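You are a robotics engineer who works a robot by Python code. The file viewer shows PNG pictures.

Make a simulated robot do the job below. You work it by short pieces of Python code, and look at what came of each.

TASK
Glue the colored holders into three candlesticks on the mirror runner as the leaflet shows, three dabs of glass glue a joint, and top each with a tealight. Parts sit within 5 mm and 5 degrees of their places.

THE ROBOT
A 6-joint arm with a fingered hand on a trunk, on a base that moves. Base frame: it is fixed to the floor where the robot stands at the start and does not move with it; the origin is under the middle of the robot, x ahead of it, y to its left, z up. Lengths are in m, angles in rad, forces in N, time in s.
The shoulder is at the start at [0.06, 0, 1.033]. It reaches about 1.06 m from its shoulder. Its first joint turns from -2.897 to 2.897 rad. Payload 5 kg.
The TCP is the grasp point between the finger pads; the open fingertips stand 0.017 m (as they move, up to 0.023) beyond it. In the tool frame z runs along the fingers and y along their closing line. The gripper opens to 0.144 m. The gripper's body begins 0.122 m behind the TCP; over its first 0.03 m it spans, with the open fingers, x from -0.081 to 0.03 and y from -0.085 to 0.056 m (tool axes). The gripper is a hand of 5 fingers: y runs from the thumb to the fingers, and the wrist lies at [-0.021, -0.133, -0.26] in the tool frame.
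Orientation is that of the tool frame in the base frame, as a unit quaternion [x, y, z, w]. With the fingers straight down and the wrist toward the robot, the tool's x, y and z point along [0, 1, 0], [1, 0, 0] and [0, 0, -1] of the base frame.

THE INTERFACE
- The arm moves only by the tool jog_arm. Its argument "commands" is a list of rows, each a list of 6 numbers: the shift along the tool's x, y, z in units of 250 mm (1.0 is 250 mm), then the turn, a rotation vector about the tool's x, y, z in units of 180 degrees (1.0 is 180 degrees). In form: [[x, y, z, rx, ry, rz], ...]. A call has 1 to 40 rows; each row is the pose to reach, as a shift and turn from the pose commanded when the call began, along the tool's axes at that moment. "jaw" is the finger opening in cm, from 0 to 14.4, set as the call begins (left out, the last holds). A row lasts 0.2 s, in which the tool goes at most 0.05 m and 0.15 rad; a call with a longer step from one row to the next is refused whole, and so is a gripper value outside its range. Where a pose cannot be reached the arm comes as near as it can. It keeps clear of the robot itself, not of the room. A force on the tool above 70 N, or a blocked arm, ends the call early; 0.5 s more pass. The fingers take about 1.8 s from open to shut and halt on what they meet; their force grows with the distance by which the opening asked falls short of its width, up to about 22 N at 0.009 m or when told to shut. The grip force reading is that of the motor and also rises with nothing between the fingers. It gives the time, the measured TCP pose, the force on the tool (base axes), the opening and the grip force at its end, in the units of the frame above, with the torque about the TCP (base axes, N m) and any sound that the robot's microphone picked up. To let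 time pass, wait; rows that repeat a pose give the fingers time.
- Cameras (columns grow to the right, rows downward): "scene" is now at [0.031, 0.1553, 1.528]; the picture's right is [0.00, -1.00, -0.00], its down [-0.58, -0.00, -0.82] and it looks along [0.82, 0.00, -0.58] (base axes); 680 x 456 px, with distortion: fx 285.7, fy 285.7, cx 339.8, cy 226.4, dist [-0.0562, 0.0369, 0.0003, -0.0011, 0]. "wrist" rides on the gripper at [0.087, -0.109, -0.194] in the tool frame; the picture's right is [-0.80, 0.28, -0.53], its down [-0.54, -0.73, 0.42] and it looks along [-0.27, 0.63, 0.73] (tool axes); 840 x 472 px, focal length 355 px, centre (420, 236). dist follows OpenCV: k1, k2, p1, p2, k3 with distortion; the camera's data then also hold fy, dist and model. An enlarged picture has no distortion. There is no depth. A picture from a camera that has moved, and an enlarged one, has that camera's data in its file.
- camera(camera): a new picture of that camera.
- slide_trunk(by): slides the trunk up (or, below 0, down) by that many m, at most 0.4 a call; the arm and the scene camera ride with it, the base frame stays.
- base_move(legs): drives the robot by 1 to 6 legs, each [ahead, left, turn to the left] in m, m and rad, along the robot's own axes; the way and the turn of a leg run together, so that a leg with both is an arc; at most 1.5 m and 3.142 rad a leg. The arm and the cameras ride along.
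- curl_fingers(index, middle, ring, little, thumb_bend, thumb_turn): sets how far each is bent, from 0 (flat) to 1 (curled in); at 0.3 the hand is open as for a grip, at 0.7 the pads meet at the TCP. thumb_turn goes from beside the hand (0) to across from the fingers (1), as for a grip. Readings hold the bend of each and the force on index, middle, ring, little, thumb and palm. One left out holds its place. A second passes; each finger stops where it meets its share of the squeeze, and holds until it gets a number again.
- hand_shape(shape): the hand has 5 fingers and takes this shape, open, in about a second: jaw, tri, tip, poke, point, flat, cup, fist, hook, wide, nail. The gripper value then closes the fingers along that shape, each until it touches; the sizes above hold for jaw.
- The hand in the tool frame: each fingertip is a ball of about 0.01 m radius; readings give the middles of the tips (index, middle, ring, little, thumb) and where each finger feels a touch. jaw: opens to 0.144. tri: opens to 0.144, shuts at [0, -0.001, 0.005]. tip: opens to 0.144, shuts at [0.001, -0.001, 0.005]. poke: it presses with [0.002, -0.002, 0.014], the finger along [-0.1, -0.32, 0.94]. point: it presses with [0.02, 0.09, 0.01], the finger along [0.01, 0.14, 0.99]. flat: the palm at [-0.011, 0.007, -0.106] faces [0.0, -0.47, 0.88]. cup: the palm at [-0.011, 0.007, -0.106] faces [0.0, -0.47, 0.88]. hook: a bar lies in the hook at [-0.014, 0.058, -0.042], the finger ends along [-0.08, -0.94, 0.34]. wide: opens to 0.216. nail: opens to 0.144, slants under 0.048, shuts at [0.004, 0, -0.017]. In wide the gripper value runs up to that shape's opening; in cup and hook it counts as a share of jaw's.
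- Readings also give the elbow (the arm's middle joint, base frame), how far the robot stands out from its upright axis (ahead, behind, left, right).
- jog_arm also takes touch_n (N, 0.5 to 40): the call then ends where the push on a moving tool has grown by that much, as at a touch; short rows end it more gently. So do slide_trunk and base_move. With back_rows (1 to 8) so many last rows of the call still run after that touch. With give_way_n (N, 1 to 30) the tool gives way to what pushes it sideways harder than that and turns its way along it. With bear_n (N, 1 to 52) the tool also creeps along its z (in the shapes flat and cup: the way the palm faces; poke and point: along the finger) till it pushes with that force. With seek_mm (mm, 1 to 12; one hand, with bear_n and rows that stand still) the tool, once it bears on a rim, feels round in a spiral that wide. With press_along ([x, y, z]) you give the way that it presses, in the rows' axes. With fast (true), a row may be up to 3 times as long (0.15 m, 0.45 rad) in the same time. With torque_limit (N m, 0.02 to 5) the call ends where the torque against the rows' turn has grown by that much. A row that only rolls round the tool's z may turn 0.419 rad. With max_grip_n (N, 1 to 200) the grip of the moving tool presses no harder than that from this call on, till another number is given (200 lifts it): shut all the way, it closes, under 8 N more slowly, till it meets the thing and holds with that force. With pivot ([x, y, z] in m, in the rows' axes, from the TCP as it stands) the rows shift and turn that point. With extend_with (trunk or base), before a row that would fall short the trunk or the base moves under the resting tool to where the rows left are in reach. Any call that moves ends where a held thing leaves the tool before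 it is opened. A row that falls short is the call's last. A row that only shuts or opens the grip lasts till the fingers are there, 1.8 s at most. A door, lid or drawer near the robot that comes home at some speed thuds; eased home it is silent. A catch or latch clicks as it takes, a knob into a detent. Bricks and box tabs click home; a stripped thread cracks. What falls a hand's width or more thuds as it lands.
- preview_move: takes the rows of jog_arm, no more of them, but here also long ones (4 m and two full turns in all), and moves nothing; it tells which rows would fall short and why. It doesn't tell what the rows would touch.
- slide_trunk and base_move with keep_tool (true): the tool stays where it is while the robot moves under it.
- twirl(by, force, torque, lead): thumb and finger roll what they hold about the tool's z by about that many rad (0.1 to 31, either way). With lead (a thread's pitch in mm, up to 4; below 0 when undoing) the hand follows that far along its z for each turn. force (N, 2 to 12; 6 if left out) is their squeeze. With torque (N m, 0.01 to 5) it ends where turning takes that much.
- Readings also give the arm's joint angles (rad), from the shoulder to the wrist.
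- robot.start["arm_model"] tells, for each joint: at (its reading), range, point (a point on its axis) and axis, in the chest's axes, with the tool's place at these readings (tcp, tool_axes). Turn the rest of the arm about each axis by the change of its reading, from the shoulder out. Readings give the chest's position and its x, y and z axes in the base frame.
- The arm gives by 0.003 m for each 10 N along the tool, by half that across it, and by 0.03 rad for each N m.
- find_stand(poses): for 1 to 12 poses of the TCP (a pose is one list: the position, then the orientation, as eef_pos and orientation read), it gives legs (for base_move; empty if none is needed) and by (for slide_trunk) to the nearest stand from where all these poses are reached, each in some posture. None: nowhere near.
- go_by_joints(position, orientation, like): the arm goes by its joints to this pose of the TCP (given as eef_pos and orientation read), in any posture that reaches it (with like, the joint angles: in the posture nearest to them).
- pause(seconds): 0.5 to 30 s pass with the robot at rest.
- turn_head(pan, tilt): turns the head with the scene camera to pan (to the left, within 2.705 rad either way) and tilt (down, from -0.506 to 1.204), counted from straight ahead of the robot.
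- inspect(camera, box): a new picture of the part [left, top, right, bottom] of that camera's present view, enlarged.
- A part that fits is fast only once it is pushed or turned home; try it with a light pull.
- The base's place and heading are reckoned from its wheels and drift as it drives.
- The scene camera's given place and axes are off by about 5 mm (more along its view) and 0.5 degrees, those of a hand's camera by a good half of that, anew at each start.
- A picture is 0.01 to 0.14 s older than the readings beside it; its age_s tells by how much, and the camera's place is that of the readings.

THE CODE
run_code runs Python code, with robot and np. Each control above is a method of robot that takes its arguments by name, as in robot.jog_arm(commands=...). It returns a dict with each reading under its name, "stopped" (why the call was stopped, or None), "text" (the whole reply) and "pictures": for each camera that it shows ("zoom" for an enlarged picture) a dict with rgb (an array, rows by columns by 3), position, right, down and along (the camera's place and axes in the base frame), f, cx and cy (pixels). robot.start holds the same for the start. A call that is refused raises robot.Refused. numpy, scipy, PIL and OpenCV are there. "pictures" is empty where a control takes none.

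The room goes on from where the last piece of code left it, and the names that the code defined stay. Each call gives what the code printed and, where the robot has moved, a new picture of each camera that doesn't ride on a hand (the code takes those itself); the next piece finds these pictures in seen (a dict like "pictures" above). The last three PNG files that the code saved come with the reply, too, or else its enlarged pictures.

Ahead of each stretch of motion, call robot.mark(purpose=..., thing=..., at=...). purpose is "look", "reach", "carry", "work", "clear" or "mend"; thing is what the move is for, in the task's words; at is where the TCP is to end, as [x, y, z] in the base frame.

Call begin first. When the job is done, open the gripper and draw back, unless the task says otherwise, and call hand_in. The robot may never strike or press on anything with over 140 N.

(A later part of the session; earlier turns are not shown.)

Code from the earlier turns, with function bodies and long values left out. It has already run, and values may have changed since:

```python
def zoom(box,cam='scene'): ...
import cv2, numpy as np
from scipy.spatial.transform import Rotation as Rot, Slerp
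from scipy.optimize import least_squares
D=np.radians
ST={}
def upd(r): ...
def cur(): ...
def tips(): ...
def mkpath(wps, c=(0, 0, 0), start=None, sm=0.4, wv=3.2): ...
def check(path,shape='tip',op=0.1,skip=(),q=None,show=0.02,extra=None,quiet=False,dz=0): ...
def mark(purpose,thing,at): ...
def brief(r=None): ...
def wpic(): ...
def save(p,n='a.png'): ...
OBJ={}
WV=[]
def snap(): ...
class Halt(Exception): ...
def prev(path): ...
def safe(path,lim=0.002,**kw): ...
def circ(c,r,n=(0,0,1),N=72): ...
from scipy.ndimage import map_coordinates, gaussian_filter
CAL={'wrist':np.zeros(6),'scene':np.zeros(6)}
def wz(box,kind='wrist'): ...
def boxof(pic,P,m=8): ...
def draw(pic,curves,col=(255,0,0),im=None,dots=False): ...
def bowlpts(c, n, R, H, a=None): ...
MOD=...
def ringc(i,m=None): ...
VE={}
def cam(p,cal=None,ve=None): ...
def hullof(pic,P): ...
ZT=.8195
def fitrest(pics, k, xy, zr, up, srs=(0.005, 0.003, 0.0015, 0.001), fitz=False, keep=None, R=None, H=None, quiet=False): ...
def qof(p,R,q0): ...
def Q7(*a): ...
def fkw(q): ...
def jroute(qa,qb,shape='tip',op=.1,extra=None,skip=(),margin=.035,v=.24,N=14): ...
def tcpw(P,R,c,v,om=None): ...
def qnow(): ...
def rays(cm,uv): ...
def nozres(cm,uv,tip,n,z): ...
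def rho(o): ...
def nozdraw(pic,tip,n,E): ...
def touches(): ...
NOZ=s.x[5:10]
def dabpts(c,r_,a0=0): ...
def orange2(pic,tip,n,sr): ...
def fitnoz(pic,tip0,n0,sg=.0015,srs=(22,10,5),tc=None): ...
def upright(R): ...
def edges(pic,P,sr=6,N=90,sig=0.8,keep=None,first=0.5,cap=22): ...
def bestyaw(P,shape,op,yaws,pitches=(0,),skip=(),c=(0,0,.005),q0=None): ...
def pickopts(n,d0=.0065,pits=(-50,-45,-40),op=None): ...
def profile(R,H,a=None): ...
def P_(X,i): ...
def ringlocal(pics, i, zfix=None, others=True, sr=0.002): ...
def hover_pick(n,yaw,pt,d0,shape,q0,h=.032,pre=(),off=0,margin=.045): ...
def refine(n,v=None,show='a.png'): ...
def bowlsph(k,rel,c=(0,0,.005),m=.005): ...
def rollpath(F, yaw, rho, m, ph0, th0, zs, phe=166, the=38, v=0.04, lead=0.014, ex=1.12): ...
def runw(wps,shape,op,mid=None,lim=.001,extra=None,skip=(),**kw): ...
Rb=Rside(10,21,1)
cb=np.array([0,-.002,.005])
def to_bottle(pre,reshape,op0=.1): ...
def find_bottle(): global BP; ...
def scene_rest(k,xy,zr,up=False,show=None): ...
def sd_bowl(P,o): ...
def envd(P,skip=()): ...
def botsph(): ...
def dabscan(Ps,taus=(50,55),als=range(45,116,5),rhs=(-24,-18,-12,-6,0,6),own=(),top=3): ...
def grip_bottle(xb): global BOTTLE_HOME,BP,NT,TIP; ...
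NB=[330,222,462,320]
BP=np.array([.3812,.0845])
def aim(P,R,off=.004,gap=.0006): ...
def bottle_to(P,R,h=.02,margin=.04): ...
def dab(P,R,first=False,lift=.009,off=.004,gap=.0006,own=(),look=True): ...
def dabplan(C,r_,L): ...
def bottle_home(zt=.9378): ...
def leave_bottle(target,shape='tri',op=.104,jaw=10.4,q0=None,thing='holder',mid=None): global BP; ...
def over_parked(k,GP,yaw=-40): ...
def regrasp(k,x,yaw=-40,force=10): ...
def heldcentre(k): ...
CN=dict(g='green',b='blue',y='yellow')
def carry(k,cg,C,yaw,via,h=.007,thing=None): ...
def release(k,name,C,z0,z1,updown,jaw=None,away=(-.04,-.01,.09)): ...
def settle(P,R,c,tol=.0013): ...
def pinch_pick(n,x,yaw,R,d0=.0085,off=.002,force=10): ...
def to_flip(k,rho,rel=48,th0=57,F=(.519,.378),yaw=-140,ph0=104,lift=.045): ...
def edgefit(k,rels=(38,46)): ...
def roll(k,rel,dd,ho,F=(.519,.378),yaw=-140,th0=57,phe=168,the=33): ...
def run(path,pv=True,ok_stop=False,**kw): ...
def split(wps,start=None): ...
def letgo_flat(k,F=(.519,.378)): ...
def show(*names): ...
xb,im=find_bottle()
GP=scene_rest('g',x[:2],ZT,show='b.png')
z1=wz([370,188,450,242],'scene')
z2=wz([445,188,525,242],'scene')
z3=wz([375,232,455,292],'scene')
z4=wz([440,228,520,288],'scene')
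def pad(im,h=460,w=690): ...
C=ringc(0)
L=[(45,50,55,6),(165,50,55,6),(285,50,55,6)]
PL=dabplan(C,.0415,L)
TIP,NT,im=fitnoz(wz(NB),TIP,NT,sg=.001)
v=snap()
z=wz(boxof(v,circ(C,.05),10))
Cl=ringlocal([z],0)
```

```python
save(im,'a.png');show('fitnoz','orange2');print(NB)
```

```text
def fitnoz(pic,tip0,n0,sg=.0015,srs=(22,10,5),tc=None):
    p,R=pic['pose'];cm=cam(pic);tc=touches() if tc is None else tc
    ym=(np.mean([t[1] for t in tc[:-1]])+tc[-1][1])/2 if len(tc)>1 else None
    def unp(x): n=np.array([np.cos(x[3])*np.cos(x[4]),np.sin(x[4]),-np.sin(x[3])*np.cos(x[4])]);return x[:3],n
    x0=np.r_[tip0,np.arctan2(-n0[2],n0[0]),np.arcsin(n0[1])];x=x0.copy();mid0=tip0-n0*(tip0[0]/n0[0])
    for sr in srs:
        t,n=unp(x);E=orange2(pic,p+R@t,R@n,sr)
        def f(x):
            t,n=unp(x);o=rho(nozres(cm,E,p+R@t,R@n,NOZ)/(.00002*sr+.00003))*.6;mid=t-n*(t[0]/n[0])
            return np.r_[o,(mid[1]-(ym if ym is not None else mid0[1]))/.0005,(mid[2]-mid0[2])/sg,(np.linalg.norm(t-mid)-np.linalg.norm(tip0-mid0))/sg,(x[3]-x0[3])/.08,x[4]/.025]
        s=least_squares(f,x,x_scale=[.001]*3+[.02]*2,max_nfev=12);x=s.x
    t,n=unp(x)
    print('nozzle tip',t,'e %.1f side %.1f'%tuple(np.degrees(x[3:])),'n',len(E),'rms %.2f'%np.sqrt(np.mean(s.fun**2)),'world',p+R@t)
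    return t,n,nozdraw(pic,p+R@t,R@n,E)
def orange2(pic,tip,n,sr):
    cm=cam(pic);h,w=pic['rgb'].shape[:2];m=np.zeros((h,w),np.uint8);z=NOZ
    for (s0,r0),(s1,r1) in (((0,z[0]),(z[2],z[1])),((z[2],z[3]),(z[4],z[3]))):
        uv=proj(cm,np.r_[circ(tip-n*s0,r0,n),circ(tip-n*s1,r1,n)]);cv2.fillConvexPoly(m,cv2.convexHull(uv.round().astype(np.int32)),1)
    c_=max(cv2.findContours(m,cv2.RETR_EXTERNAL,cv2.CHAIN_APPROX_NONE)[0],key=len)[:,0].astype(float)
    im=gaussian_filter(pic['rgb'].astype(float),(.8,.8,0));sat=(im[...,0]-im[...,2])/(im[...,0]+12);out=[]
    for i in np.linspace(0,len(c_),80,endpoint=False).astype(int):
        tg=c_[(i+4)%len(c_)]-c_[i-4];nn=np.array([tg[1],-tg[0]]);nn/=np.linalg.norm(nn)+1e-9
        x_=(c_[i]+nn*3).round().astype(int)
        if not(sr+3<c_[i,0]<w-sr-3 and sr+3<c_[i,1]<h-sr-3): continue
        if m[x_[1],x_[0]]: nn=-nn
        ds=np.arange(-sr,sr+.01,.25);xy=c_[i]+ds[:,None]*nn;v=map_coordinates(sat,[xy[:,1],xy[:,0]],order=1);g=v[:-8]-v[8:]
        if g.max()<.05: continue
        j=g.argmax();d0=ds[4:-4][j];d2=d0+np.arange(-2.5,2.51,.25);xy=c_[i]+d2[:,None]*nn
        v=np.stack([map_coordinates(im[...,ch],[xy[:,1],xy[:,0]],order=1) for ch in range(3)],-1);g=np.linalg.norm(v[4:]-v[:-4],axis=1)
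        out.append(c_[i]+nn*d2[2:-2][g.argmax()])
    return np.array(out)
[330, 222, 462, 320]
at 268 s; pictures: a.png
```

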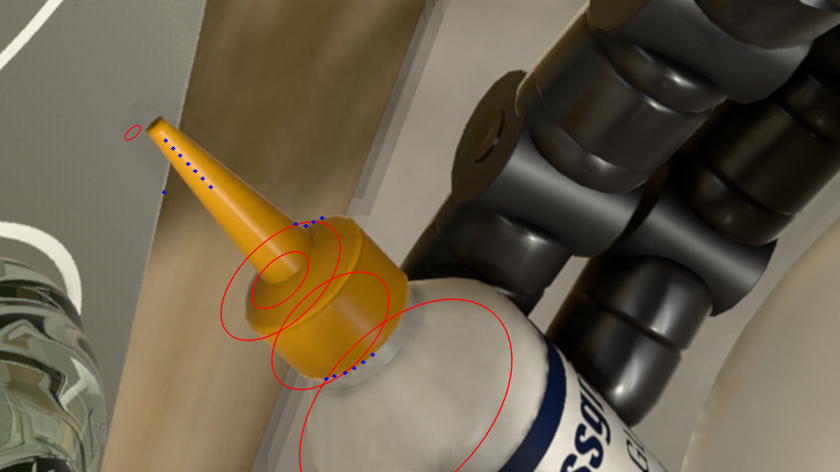

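```python
code='''
def orange3(pic,N=80):
    im=gaussian_filter(pic['rgb'].astype(float),(.8,.8,0));sat=(im[...,0]-im[...,2])/(im[...,0]+12)
    m=((sat>.62)&(im[...,0]>1.15*im[...,1])).astype(np.uint8);m=cv2.morphologyEx(m,cv2.MORPH_CLOSE,np.ones((9,9)));m=cv2.morphologyEx(m,cv2.MORPH_OPEN,np.ones((3,3)))
    c_=max(cv2.findContours(m,cv2.RETR_EXTERNAL,cv2.CHAIN_APPROX_NONE)[0],key=cv2.contourArea)[:,0].astype(float);out=[]
    for i in np.linspace(0,len(c_),N,endpoint=False).astype(int):
        tg=c_[(i+3)%len(c_)]-c_[i-3];nn=np.array([tg[1],-tg[0]]);nn/=np.linalg.norm(nn)+1e-9;ds=np.arange(-3.5,3.51,.25);xy=c_[i]+ds[:,None]*nn
        v=np.stack([map_coordinates(im[...,ch],[xy[:,1],xy[:,0]],order=1) for ch in range(3)],-1);g=np.linalg.norm(v[4:]-v[:-4],axis=1)
        out.append(c_[i]+nn*ds[2:-2][g.argmax()])
    return np.array(out)
def fitnoz(pic,tip0,n0,sg=.0015,srs=(40,12,5),tc=None):
    p,R=pic['pose'];cm=cam(pic);tc=touches() if tc is None else tc
    ym=(np.mean([t[1] for t in tc[:-1]])+tc[-1][1])/2 if len(tc)>1 else None
    def unp(x): n=np.array([np.cos(x[3])*np.cos(x[4]),np.sin(x[4]),-np.sin(x[3])*np.cos(x[4])]);return x[:3],n
    x0=np.r_[tip0,np.arctan2(-n0[2],n0[0]),np.arcsin(n0[1])];x=x0.copy();mid0=tip0-n0*(tip0[0]/n0[0])
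    for i,sr in enumerate(srs):
        t,n=unp(x);E=orange3(pic) if i<2 else orange2(pic,p+R@t,R@n,sr)
        def f(x):
            t,n=unp(x);o=rho(nozres(cm,E,p+R@t,R@n,NOZ)/(.00002*sr+.00003))*.6;mid=t-n*(t[0]/n[0])
            return np.r_[o,(mid[1]-(ym if ym is not None else mid0[1]))/.0005,(mid[2]-mid0[2])/sg,(np.linalg.norm(t-mid)-np.linalg.norm(tip0-mid0))/sg,(x[3]-x0[3])/.08,x[4]/.025]
        s=least_squares(f,x,x_scale=[.001]*3+[.02]*2,max_nfev=15);x=s.x
    t,n=unp(x)
    print('nozzle tip',t,'e %.1f side %.1f'%tuple(np.degrees(x[3:])),'n',len(E),'rms %.2f'%np.sqrt(np.mean(s.fun**2)),'world',p+R@t)
    return t,n,nozdraw(pic,p+R@t,R@n,E)
'''
open('/workdir/lib33.py','w').write(code);exec(code)
e0=D(21.4)
TIP,NT,im=fitnoz(wz(NB),np.array([.0662,-.0032,-.0225]),np.array([np.cos(e0),.005,-np.sin(e0)]),sg=.001);save(im,'a.png')
```

```text
nozzle tip [ 0.0634 -0.0033 -0.0288] e 24.9 side -0.8 n 75 rms 0.63 world [0.6861 0.4891 0.859 ]
at 268 s; pictures: a.png
```

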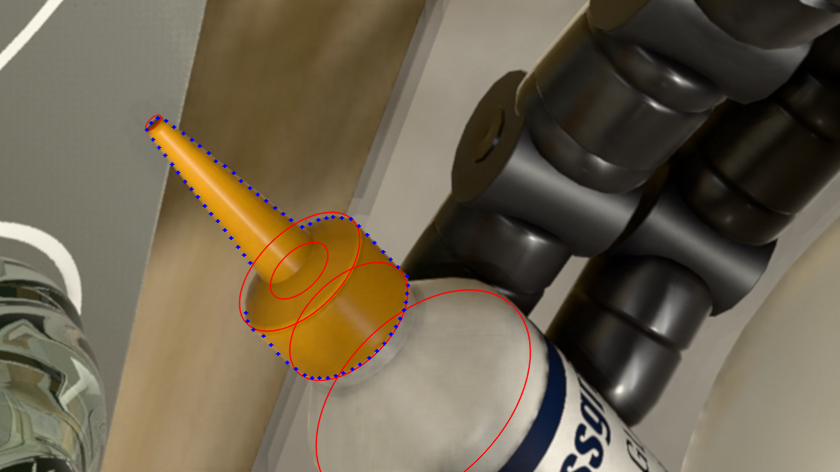

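```python
z=wz(NB);p,R=z['pose'];cm=cam(z);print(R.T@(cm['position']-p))
for w in WV[-6:]:
    p,R=w['pose'];cm=cam(w);print(R.T@(cm['position']-p),R.T@cm['along'],R.T@cm['right'])
r=robot.camera(camera='wrist');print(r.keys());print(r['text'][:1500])
show('wpic','zoom','cam')
```

```text
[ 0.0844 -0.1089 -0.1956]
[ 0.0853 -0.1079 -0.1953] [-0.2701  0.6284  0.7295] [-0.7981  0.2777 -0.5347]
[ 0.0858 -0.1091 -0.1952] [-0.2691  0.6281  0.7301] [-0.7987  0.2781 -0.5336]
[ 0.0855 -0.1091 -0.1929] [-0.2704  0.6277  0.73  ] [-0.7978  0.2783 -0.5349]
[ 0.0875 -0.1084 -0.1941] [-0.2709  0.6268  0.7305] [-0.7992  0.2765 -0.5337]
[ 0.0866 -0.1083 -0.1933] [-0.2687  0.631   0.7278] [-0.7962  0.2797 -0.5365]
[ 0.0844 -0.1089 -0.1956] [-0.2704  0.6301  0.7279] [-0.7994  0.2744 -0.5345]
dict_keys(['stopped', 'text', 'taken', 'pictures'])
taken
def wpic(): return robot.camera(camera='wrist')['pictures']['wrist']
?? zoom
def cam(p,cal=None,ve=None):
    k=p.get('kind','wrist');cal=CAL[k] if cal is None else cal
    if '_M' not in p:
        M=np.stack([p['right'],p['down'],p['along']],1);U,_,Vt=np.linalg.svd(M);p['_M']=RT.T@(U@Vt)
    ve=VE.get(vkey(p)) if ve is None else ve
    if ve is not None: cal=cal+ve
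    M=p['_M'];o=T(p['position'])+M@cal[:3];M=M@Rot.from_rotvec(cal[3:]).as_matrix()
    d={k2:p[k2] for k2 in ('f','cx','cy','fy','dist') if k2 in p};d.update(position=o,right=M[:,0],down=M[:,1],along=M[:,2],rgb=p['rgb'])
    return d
at 268 s; pictures: 373_zoom.png
```

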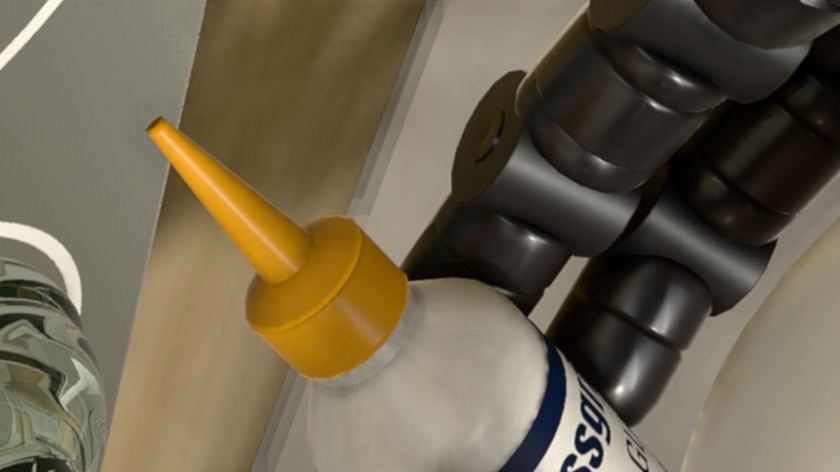

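```python
X=[]
for w in WV:
    if 'pose' not in w: continue
    p,R=w['pose'];cm=cam(w,ve=np.zeros(6));M=np.stack([cm['right'],cm['down'],cm['along']],1)
    X.append((R.T@(cm['position']-p),R.T@M))
Pm=np.array([x[0] for x in X]);Mm=Rot.from_matrix(np.array([x[1] for x in X]));M0=Mm.mean()
rv=(Mm*M0.inv()).as_rotvec()
print(len(X),Pm.mean(0),Pm.std(0)*1000,rv.std(0)*1000);print(np.c_[(Pm-Pm.mean(0))*1000,rv*1000].round(1))
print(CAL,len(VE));show('vkey','fkw','chest');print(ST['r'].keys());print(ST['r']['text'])
pf,Rf=fkw(qnow());p,R=cur();print(R.T@(pf-p),Rot.from_matrix(R.T@Rf).as_rotvec())
```

```text
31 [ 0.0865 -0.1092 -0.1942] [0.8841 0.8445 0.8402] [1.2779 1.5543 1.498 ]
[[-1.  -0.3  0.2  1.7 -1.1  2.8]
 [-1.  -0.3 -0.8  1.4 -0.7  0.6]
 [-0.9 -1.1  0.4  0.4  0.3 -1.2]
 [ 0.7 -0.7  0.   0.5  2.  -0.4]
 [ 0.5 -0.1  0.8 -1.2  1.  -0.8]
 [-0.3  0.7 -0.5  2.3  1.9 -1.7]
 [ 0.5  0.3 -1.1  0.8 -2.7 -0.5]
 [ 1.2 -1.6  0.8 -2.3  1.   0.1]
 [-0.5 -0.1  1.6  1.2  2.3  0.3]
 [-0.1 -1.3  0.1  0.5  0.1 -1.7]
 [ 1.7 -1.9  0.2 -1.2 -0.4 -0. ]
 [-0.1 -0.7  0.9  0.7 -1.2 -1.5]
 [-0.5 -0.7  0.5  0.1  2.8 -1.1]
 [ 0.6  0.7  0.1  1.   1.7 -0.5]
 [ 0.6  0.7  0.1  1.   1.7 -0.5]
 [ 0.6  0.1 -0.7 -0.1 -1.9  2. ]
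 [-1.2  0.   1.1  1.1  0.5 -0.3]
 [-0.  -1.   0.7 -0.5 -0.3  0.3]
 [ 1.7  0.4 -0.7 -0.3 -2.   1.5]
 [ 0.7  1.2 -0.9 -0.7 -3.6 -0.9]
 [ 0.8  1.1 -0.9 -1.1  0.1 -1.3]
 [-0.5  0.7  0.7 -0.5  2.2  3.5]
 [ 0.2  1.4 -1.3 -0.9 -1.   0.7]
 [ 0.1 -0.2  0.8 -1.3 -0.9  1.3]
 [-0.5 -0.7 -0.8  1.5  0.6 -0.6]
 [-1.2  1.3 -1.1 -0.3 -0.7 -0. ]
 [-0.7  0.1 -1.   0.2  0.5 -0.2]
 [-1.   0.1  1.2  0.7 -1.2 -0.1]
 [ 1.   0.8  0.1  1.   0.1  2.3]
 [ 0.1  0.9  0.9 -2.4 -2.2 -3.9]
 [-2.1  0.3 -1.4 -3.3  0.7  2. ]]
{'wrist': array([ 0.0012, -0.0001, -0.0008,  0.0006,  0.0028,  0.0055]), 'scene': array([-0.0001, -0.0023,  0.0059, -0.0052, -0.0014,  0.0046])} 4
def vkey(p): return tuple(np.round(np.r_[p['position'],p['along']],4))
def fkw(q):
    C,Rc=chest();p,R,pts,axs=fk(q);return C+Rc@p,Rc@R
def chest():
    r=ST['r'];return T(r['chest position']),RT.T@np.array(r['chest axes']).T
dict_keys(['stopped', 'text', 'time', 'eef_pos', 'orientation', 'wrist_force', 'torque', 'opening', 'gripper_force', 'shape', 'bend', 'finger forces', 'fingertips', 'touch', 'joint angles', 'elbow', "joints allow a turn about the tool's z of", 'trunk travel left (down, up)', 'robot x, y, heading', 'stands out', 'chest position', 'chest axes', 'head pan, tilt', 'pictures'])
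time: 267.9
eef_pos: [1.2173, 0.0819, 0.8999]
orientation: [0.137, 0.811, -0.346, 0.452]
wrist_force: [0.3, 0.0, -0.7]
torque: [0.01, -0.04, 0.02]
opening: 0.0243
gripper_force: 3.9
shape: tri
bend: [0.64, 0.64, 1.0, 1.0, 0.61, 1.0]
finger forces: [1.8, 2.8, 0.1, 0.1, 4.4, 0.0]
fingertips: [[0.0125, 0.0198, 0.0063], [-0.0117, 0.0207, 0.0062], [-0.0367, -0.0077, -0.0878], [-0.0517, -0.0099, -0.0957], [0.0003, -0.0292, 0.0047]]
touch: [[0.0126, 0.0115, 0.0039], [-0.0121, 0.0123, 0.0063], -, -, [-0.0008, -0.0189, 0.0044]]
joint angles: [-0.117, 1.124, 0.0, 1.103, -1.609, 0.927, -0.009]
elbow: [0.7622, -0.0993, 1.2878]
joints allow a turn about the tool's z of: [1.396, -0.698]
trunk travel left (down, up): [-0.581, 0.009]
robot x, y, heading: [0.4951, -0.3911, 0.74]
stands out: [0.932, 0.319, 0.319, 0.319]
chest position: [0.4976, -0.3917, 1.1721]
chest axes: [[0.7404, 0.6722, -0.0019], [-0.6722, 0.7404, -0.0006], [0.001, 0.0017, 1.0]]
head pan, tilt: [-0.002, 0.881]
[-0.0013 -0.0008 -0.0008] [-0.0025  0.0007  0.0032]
at 268 s; pictures: none, as the robot has not moved
```

```python
CT0=Pm.mean(0);MC0=M0.as_matrix()
_cam0=cam;_cur0=cur
code='''
def cur():
    f=ST.get('fuse')
    return f[1] if f and f[0] is ST['r'] else _cur0()
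def cam(p,cal=None,ve=None):
    if '_cm' in p and cal is None and ve is None: return dict(p['_cm'])
    return _cam0(p,cal,ve)
def fuse(p):
    cm=_cam0(p,ve=np.zeros(6));M=np.stack([cm['right'],cm['down'],cm['along']],1);Rc=M@MC0.T;pc=cm['position']-Rc@CT0;p1,R1=_cur0()
    if np.linalg.norm(pc-p1)>.005: print('  readings differ mm',((pc-p1)*1000).round(1));R,pp=Rc,pc
    else: R=Rot.from_matrix(np.array([Rc,R1])).mean().as_matrix();pp=(pc+p1)/2
    ST['fuse']=(ST['r'],(pp,R));M=R@MC0;cm.update(position=pp+R@CT0,right=M[:,0],down=M[:,1],along=M[:,2]);p['_cm']=cm;p['pose']=(pp,R)
def wz(box,kind='wrist'):
    p=zoom(box,kind);p['kind']=kind;p['pose']=cur();p['tips']=tips()
    if kind=='wrist': fuse(p)
    return p
def snap():
    p=wpic();p['tips']=tips();fuse(p);WV.append(p);return p
'''
open('/workdir/lib34.py','w').write(code);exec(code)
TIP,NT,im=fitnoz(wz(NB),np.array([.0662,-.0032,-.0225]),np.array([np.cos(e0),.005,-np.sin(e0)]),sg=.001);save(im,'a.png')
v=snap();z=wz(boxof(v,circ(C,.05),10));Cl=ringlocal([z],0)
print(aim(*PL[0]))
```

```text
nozzle tip [ 0.0655 -0.0024 -0.0243] e 22.4 side 0.5 n 80 rms 0.38 world [0.6889 0.4898 0.8563]
ring 0 [0.6576 0.4567 0.8345] shift mm [-0.2 -1.1  1.2] n [(0, 82), (1, 21), (2, 0)]
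[0.6905 0.4894 0.8339]
at 268 s; pictures: a.png
```

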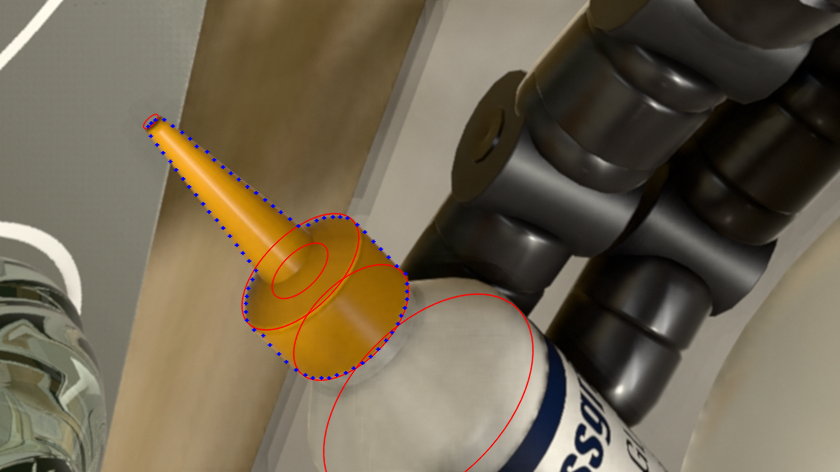

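```python
Cl[2]=.8333;PL=dabplan(Cl,.0415,L);DABS=[]
mark('work','glass glue, dabs on the left ring',aim(*PL[0])-PL[0][1]@TIP)
z=dab(*PL[0],first=True,off=.003,gap=-.0005);save(draw(z,[circ(Cl,.0415)]),'a.png')
```

```text
dab t 270.5 tip off mm [0.2 1.  0.6] F [-0.11, 0.34, -0.66] [4.3, 5.7, 0.0, 0.1, 9.9, 0.1]
at 271 s; pictures: scene, a.png
```

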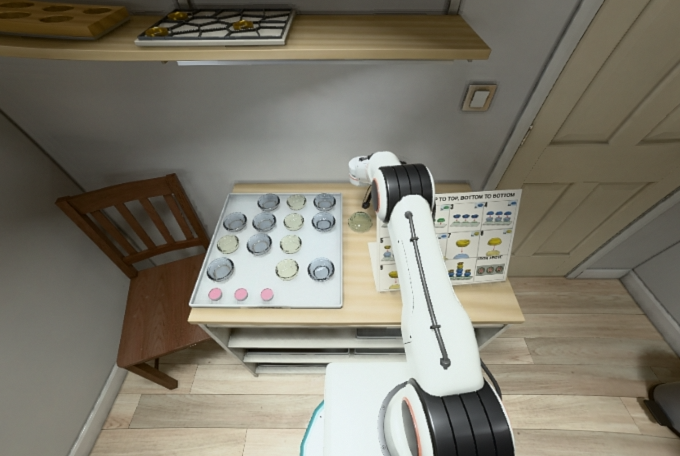

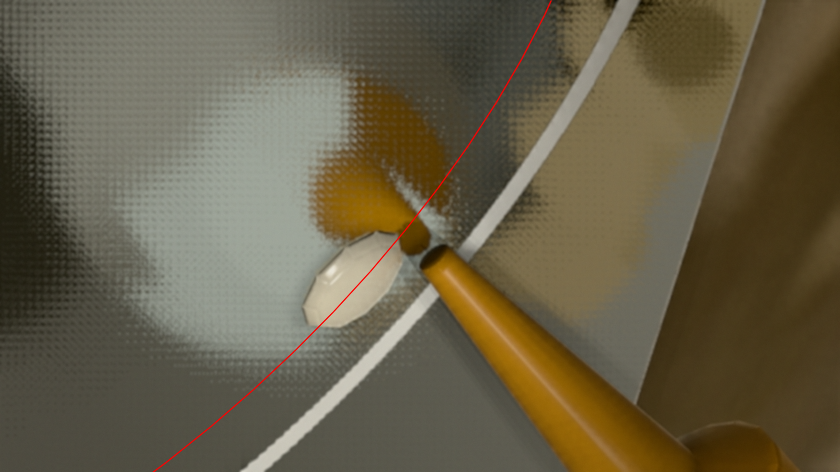

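```python
def onz(pic,uv,zz):
    cm=cam(pic);d=rays(cm,np.atleast_2d(np.array(uv,float)));return cm['position']+d*((zz-cm['position'][2])/d[:,2])[:,None]
p,R=z['pose'];tp=p+R@TIP;print('tip',tp,'dab',onz(z,[352,280],.8335),'mid tip/refl',onz(z,[424,248],.8335),'aimed',PL[0][0])
z=dab(*PL[1],off=.003,gap=-.0005);save(draw(z,[circ(Cl,.0415),PL[1][0]]),'a.png')
```

```text
tip [0.6891 0.4889 0.8334] dab [[0.6866 0.4842 0.8335]] mid tip/refl [[0.6871 0.4906 0.8335]] aimed [0.6869 0.486  0.8333]
dab t 273.8 tip off mm [-0.4  0.2  0.6] F [-0.24, -0.05, -0.34] [4.0, 5.3, 0.0, 0.0, 9.5, 0.0]
at 274 s; pictures: scene, a.png
```

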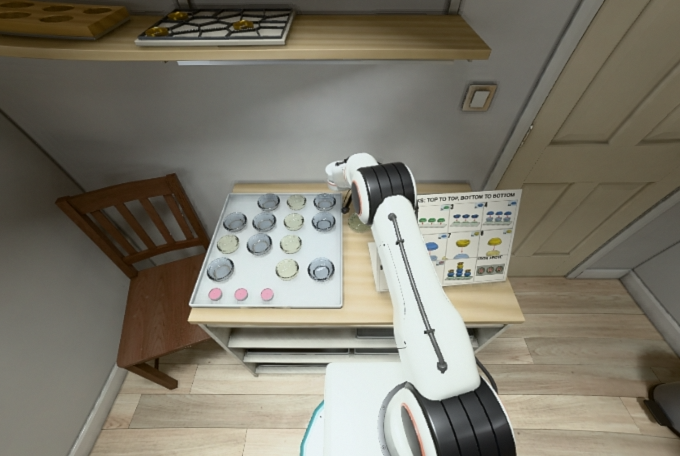

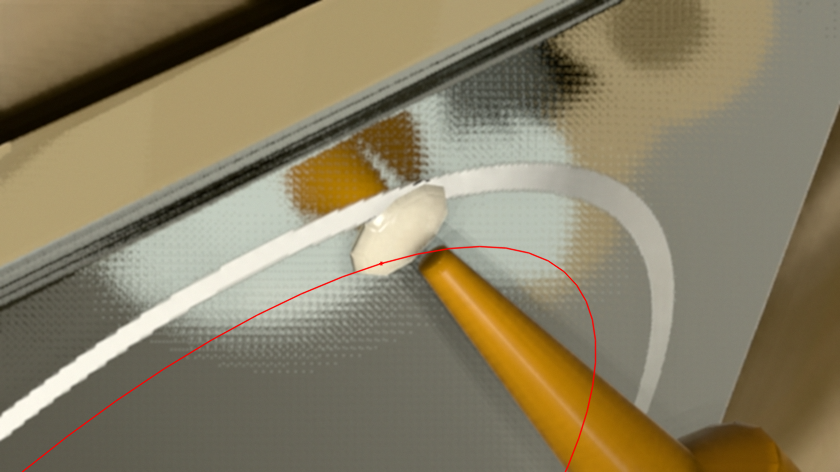

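```python
p,R=z['pose'];tp=p+R@TIP;d_=onz(z,[399,230],.8335)[0];print('tip',tp,'dab',d_,'r',np.linalg.norm((d_-Cl)[:2]),'aimed',PL[1][0])
z=dab(*PL[2],off=.003,gap=-.0005);save(draw(z,[circ(Cl,.0415),PL[2][0]]),'a.png');save(snap(),'b.png')
```

```text
tip [0.6196 0.4692 0.8336] dab [0.6144 0.4681 0.8335] r 0.044640563852608846 aimed [0.6175 0.4674 0.8333]
dab t 276.9 tip off mm [-2.  -0.1 -0. ] F [0.04, 0.01, -0.45] [4.6, 5.8, 0.0, 0.1, 10.2, 0.1]
at 277 s; pictures: scene, a.png, b.png
```

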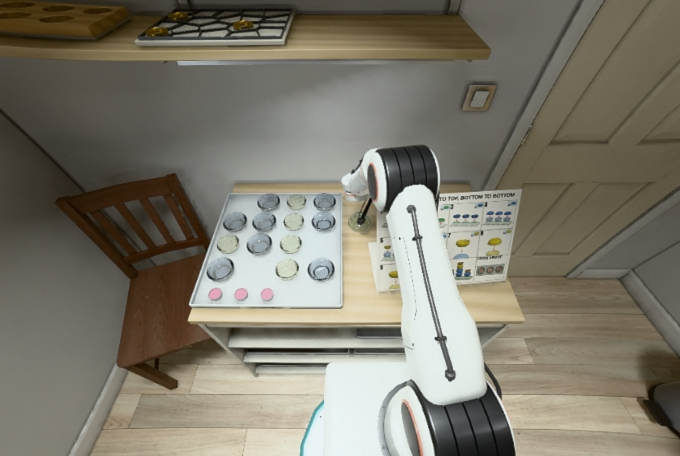

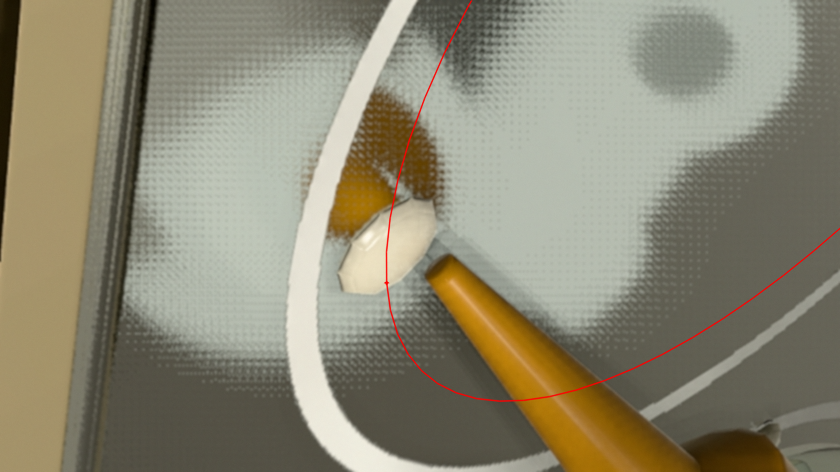

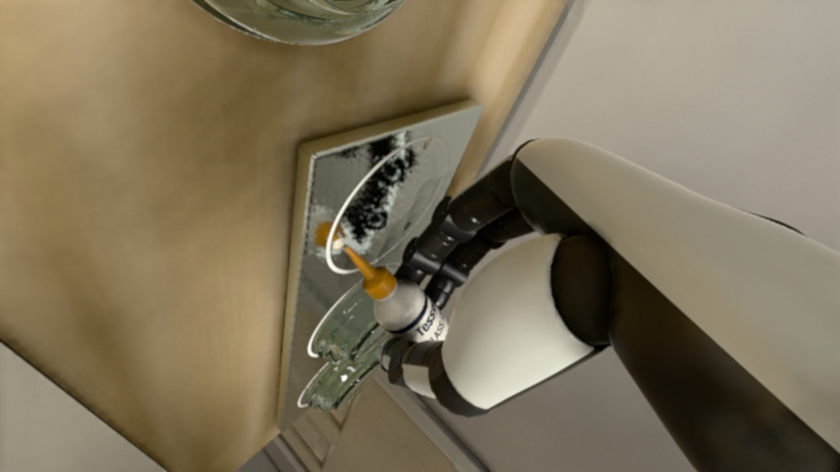

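```python
bottle_home();leave_bottle(over_parked('g',GP),thing='green holder');brief()
v=snap();z=wz(boxof(v,bowlpts(np.r_[GP[:2],ZT],[0,0,-1],MOD['R']['g'],.03),12));x,im=fitrest([z],'g',GP[:2],ZT,False,srs=(.004,.002,.001));save(im[0],'a.png');print((x-GP)*1000)
```

```text
stop: stopped in row 3: the force on the tool changed by as much a
bottle tip [0.3825 0.084  0.9377] t 285.2
rows 47 ikerr 0.0000 maxdq 0.11 q_end [-0.27  0.7   1.73 -1.29  0.7   1.71] |q6|min 0.34 {'trayrim': (0.0171, 'mtip', 0)}
t 298.2 tcp [0.5195 0.3818 0.8728] pinch [0.5142 0.3854 0.8677] F [-0.2008 -0.2229  0.2   ] M [ 0.0052  0.0357 -0.01  ] open 0.104 ff [0.0, 0.1, 0.0, 0.0, 0.1, 0.0] tips [0.0131 0.0624 0.006 ] [-0.0004 -0.0638  0.0041] q [-0.274  0.7    1.731 -1.279  0.7    1.7  ]
rest [0.5194 0.3791 0.8196] n [76] rms 0.52
[ 0.9041 -0.9554  0.0514]
at 298 s; pictures: scene, a.png
```

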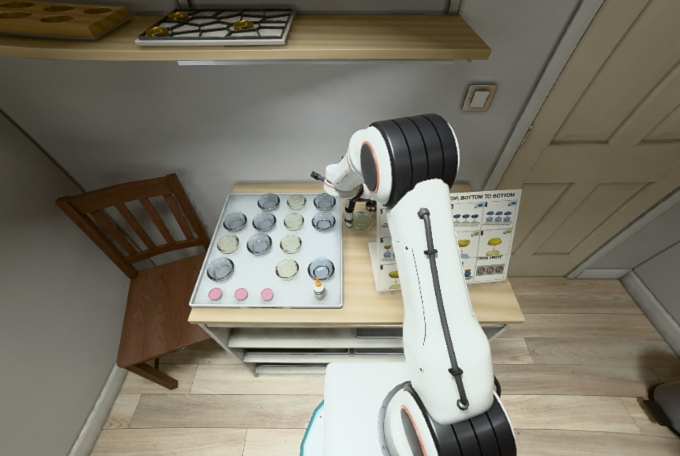

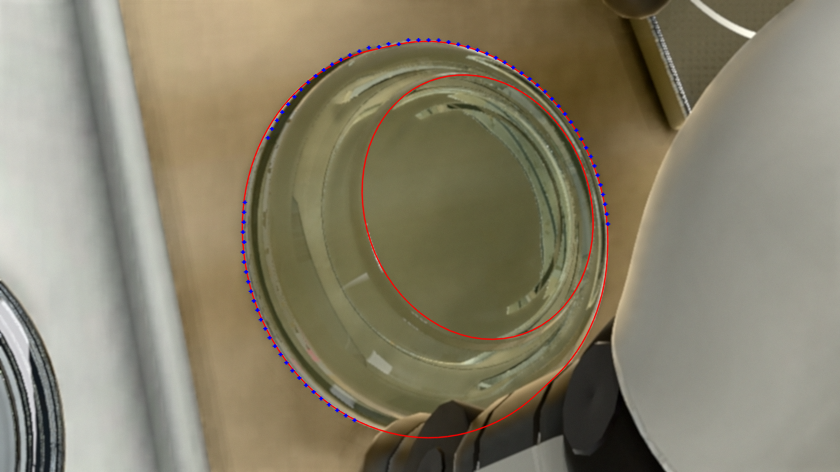

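```python
cg=regrasp('g',x);print(cg)
C=np.r_[Cl[:2],.8328]
carry('g',cg,C,-36,[(.58,.42,.872),(C[0]-.004,C[1]-.002,.866)]);brief()
p,R=cur();v=snap();p,R=cur();c=p+R@cg;print('held by model',c)
z=wz(boxof(v,np.r_[circ(C,.056),circ(c+[0,0,.03],.03)],8));Cn=ringlocal([z],0)
xh,im=fitrest([z],'g',c[:2],c[2],False,srs=(.003,.0015,.001));print('held-ring mm',(xh-Cn)*1000,'model-ring',(c-Cn)*1000)
save(draw(z,[circ(Cn,.0489)],col=(0,255,0),im=im[0]),'a.png')
```

```text
t 301.4 tcp [0.5202 0.3793 0.8388] pinch [0.5155 0.3831 0.8344] F [-0.0891  0.3494  0.3   ] M [-0.0342 -0.023  -0.01  ] open 0.0797 ff [4.1, 4.4, 0.0, 0.0, 8.5, 0.0] tips [0.0127 0.0508 0.0052] [-0.0006 -0.051   0.0035] q [-0.276  0.761  1.73  -1.354  0.67   1.808]
  > mean force: [-0.03, 0.02, 0.3]
  > touch: [[0.0128, 0.0427, 0.0082], [-0.0088, 0.0428, 0.0077], -, -, [0.0011, -0.0433, 0.0075]]
[ 0.0005 -0.0009  0.0193]
rows 10 ikerr 0.0000 maxdq 0.09 q_end [-0.    0.83  1.53 -1.17  0.5   1.41] |q6|min 0.50 {'leaflet': (0.0178, 'j6', 3)}
t 304.3 tcp [0.6591 0.4562 0.8587] pinch [0.6541 0.4598 0.8543] F [-0.528  -0.7357 -2.3   ] M [-0.0134 -0.0149 -0.01  ] open 0.079 ff [4.2, 3.9, 0.0, 0.0, 8.2, 0.0] tips [0.0127 0.0508 0.0052] [-0.0006 -0.051   0.0035] q [-0.007  0.827  1.534 -1.19   0.503  1.419]
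  > touch: [[0.0125, 0.0428, 0.0082], [-0.0092, 0.0429, 0.0081], -, -, [0.0017, -0.0436, 0.0071]]
held by model [0.6577 0.4561 0.8398]
ring 0 [0.6583 0.4552 0.834 ] shift mm [ 0.5 -2.6  0.7] n [(0, 31), (1, 0), (2, 0)]
rest [0.6577 0.4568 0.8398] n [50] rms 0.53
held-ring mm [-0.6685  1.5664  5.7853] model-ring [-0.6123  0.8657  5.7761]
at 304 s; pictures: scene, a.png
```

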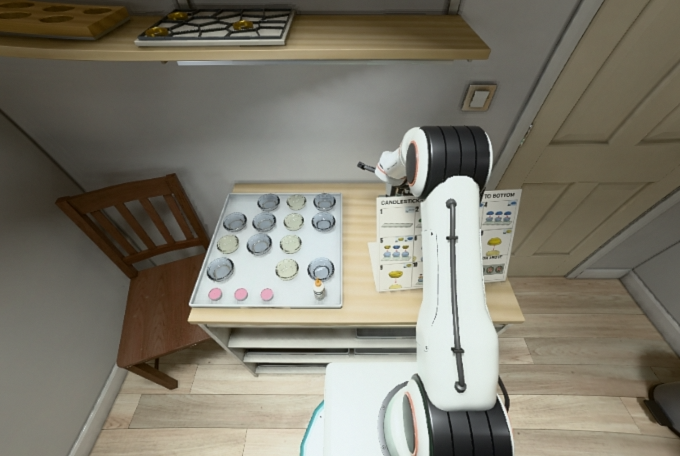

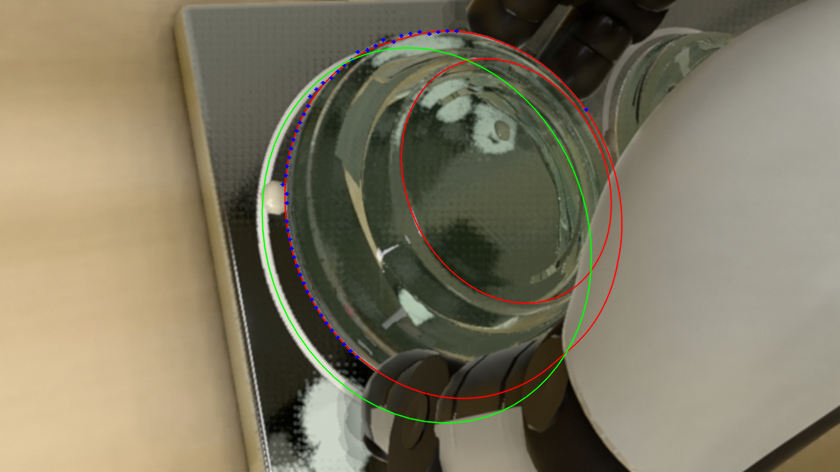

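```python
p,R=cur();c=p+R@cg;tgt=np.r_[c[0]+.0002,c[1]-.0008,.8328-.003]
r=run(mkpath([(np.r_[tgt[:2],.836],R,.02),(tgt,R,.015)],cg,sm=.1),touch_n=4,ok_stop=True,pv=False);brief()
v=snap();p,R=cur();c=p+R@cg;print('held by model',c,'since first dab',ST['r']['time']-DABS[0])
z=wz(boxof(v,np.r_[circ(C,.056),circ(c+[0,0,.03],.03)],8));Cn=ringlocal([z],0)
xh,im=fitrest([z],'g',c[:2],Cn[2],False,srs=(.003,.0015,.001));print('held-ring mm',(xh-Cn)*1000)
save(draw(z,[circ(Cn,.0489),hullof(z,bowlpts(Cn,[0,0,-1],MOD['R']['g'],.03))],col=(0,255,0),im=im[0]),'a.png')
```

```text
stop: stopped in row 4: the force on the tool changed by as much a
t 305.9 tcp [0.659  0.4565 0.8519] pinch [0.6541 0.46   0.8475] F [1.6057 0.438  1.2   ] M [ 0.0149 -0.0134  0.01  ] open 0.079 ff [4.4, 4.6, 0.1, 0.0, 8.7, 0.0] tips [0.0127 0.0508 0.0052] [-0.0006 -0.051   0.0035] q [-0.009  0.84   1.534 -1.211  0.497  1.449]
  > touch: [[0.0122, 0.0426, 0.0081], [-0.0088, 0.0434, 0.0078], -, -, [0.0005, -0.0428, 0.0068]]
  > stopped in row 4: the force on the tool changed by as much as was asked; the commanded pose now lies on the row's line, as far along as the tool got
held by model [0.6579 0.4559 0.8322] since first dab 35.39999999999998
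ring 0 [0.6591 0.4556 0.8356] shift mm [ 1.3 -2.2  2.3] n [(0, 32), (1, 0), (2, 0)]
rest [0.656  0.4553 0.8356] n [51] rms 0.54
held-ring mm [-3.1546 -0.2791  0.01  ]
at 306 s; pictures: scene, a.png
```

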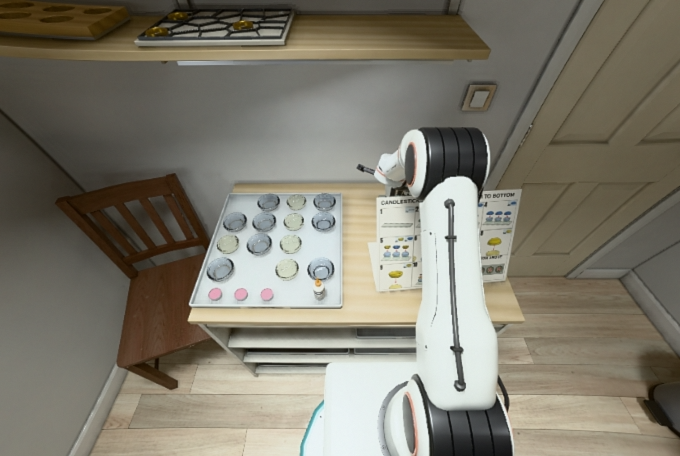

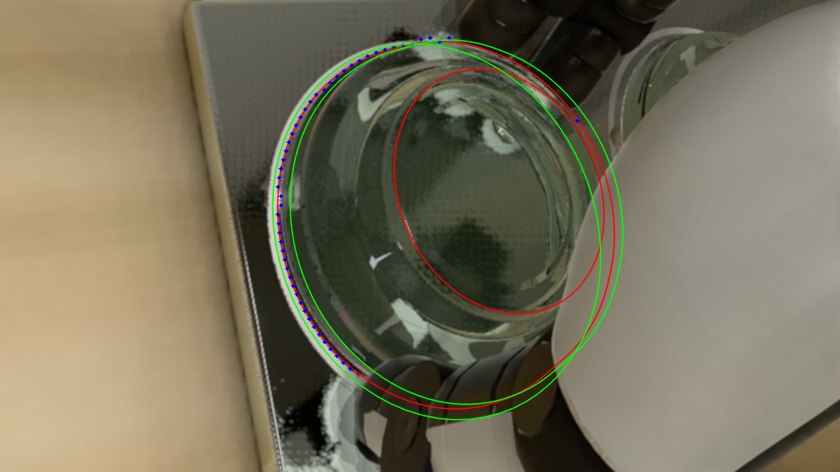

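```python
z2=wz(boxof(v,circ(C,.056)[:, :][np.array([np.dot(q-C,[-1,0,0])>.0 for q in circ(C,.056)])],6))
a=z2['rgb'].copy();b=draw(z2,[hullof(z2,bowlpts(c,[0,0,-1],MOD['R']['g'],.03))]);b=draw(z2,[circ(np.r_[Cl[:2],c[2]],.0489)],col=(0,255,0),im=b)
save(np.hstack([a[:,150:700],b[:,150:700]]),'a.png')
```

```text
at 306 s; pictures: a.png
```

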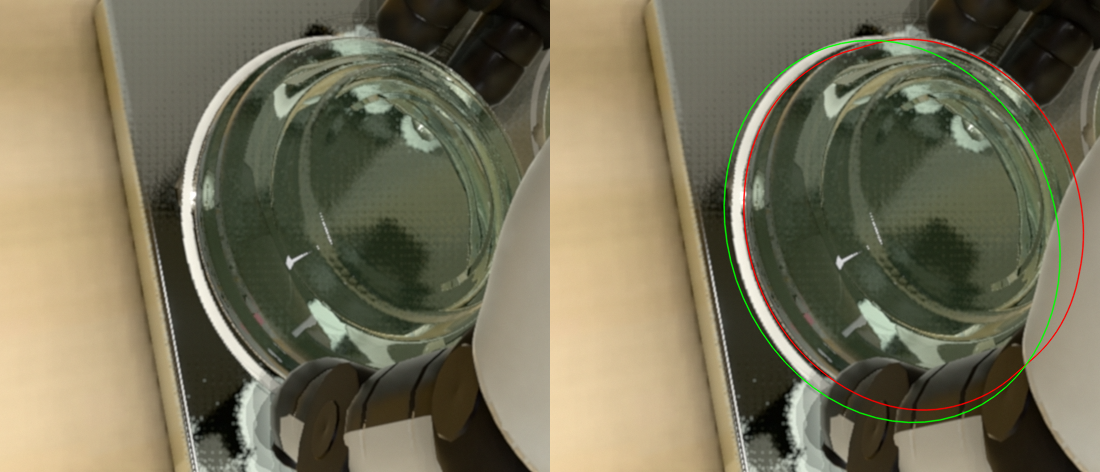

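```python
p,R=cur();d=np.array([.0028,.0003,0])
run([(p+d*.5+[0,0,.0006],R),(p+d+[0,0,.0006],R),(p+d,R)],pv=False);brief()
v=snap();p,R=cur();c=p+R@cg;print('held by model',c,'since first dab',ST['r']['time']-DABS[0])
z=wz(boxof(v,np.r_[circ(C,.056),circ(c+[0,0,.03],.03)],8));Cn=ringlocal([z],0)
xh,im=fitrest([z],'g',Cn[:2],Cn[2],False,srs=(.002,.001));print('held-ring mm',(xh-Cn)*1000)
b=draw(z,[circ(Cn,.0489),hullof(z,bowlpts(Cn,[0,0,-1],MOD['R']['g'],.03))],col=(0,255,0))
save(np.hstack([z['rgb'][:,150:700],b[:,150:700]]),'a.png')
```

```text
t 306.5 tcp [0.6603 0.4551 0.8516] pinch [0.6549 0.4591 0.8472] F [-1.4123 -0.0738 -0.9   ] M [-0.0082  0.0208 -0.02  ] open 0.0789 ff [4.0, 4.0, 0.0, 0.1, 8.6, 0.0] tips [0.0127 0.0508 0.0052] [ 0.0007 -0.0508  0.0035] q [-0.003  0.84   1.536 -1.21   0.494  1.445]
  > touch: [[0.0119, 0.0435, 0.0081], [-0.0094, 0.0419, 0.0085], -, -, [0.0003, -0.043, 0.0069]]
held by model [0.6601 0.4554 0.8323] since first dab 36.0
ring 0 [0.6601 0.4557 0.8342] shift mm [ 2.3 -2.1  0.9] n [(0, 23), (1, 0), (2, 0)]
rest [0.6589 0.4562 0.8342] n [48] rms 0.59
held-ring mm [-1.1898  0.4567  0.0072]
at 307 s; pictures: scene, a.png
```

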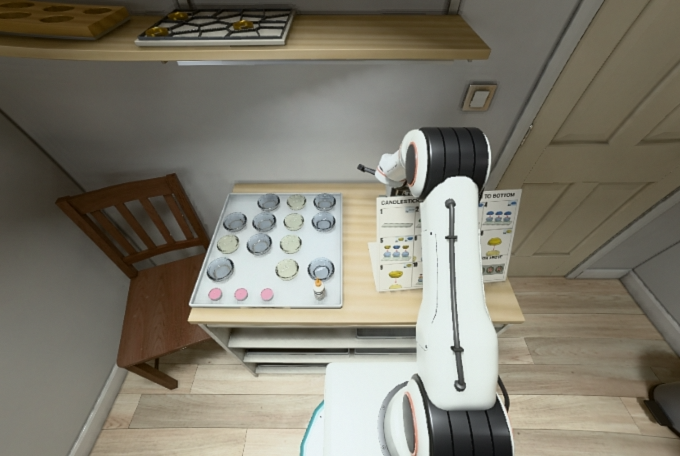

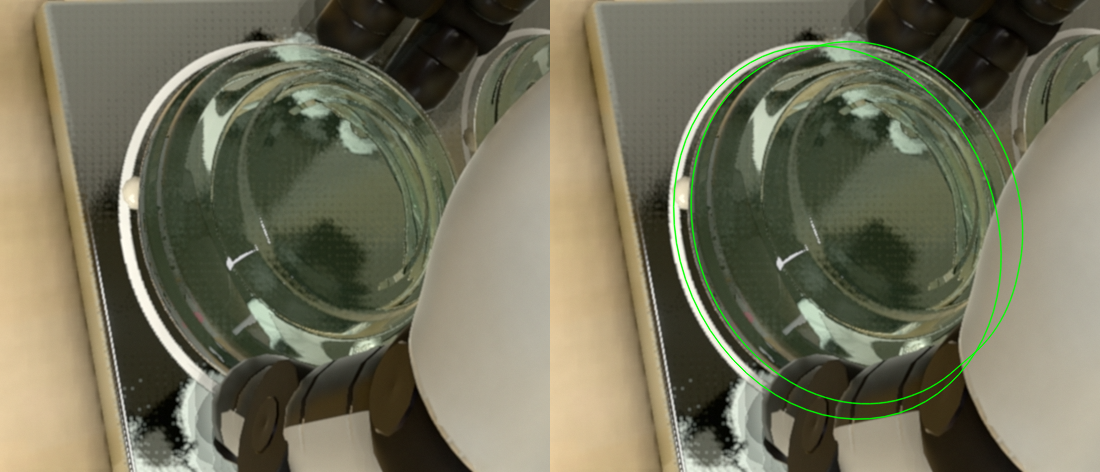

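```python
code='''
def letgo(k,name,C,z0,z1,updown,extra_open=.9,up=.04):
    p0,R0=cur();mark('clear',CN[k]+' holder',p0+[0,0,up])
    upd(robot.jog_arm(commands=[[0]*6]*2,jaw=200*MOD['R'][k]+extra_open));print('open',ST['r']['opening'],ST['r']['finger forces'])
    OBJ[name]=[C[0],C[1],MOD['R'][k],z0,z1,updown]
    return [(p0+[0,0,up],R0,.09)]
'''
open('/workdir/lib35.py','w').write(code);exec(code)
pre=letgo('g','s0',[.659,.457],.833,.863,-1)
v0=snap()
to_bottle(pre,False);brief()
xb,im=find_bottle();save(im,'a.png');save(v0,'b.png')
```

```text
open 0.1002 [0.1, 0.0, 0.1, 0.0, 0.0, 0.0]
rows 44 ikerr 0.0000 maxdq 0.13 q_end [-1.39  0.86  2.09 -1.37  1.68 -2.45] |q6|min 0.51 {'s0': (0.0001, 'ttip', 0)}
Traceback (most recent call last):
  File "code126", line 11, in <module>
    to_bottle(pre,False);brief()
    ~~~~~~~~~^^^^^^^^^^^
Halt: unsafe 0.0001
at 308 s; pictures: scene
```

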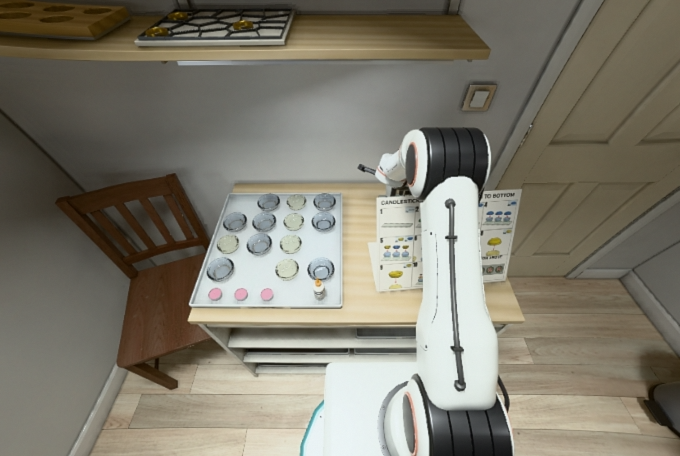

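```python
code='''
def halves(wps,start=None):
    R0=(start or cur())[1];Rs=[R0]+[w[1] for w in wps];a=np.cumsum([Rot.from_matrix(b_@a_.T).magnitude() for a_,b_ in zip(Rs,Rs[1:])])
    k=int(np.argmin(np.abs(a-a[-1]/2)))+1;return [wps[:k],wps[k:]]
def to_bottle(pre,reshape,op0=None,skip0=()):
    op0=op0 or ST['r']['opening']
    Gb=np.r_[BP,.8665];w=tcpw(Gb-Rb[:,2]*.06+[0,0,.014],Rb,cb,.2)
    qa=qof(pre[-1][0],pre[-1][1],qnow());qb=qof(w[0],w[1],Q7(-1.4,.86,2.09,-1.36,1.68,-2.45))
    A,B_=halves(list(pre)+jroute(qa,qb,'tri',op0,margin=.055));pa=mkpath(A);pb=mkpath(B_,start=pa[-1])
    o=safe(pa[1:],shape=ST['r']['shape'],op=op0,lim=.001,skip=skip0);safe(pb,shape='tri',op=.08,q=o['q'],lim=.004);t=prev(pa+pb)
    if 'every row' not in t: raise Halt(t)
    mark('reach','glass glue bottle',Gb);run(pa,pv=False)
    if reshape: upd(robot.hand_shape(shape='tri'))
    return run(mkpath(B_),pv=False,jaw=6.5)
'''
open('/workdir/lib36.py','w').write(code);exec(code)
to_bottle(pre,False);brief()
xb,im=find_bottle();save(im,'a.png');save(v0,'b.png')
```

```text
rows 23 ikerr 0.0000 maxdq 0.15 q_end [-0.97  0.07  2.26 -0.96  0.8  -0.69] |q6|min 0.51 {'s0': (0.0123, 'ttip', 0)}
rows 21 ikerr 0.0000 maxdq 0.11 q_end [-1.39  0.86  2.09 -1.37  1.68 -2.45] |q6|min 0.74 {}
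t 318.6 tcp [0.3731 0.0226 0.903 ] pinch [0.3728 0.0291 0.9073] F [-0.4828  1.1077 -0.1   ] M [ 0.0275  0.0156 -0.02  ] open 0.0655 ff [0.0, 0.0, 0.0, 0.1, 0.1, 0.0] tips [0.0118 0.0422 0.0049] [ 0.0008 -0.0449  0.0039] q [-1.396  0.857  2.103 -1.367  1.672 -2.449]
bottle [0.3822 0.0854 0.9374] shift mm [-0.3  1.4] 80
at 319 s; pictures: scene, a.png, b.png
```

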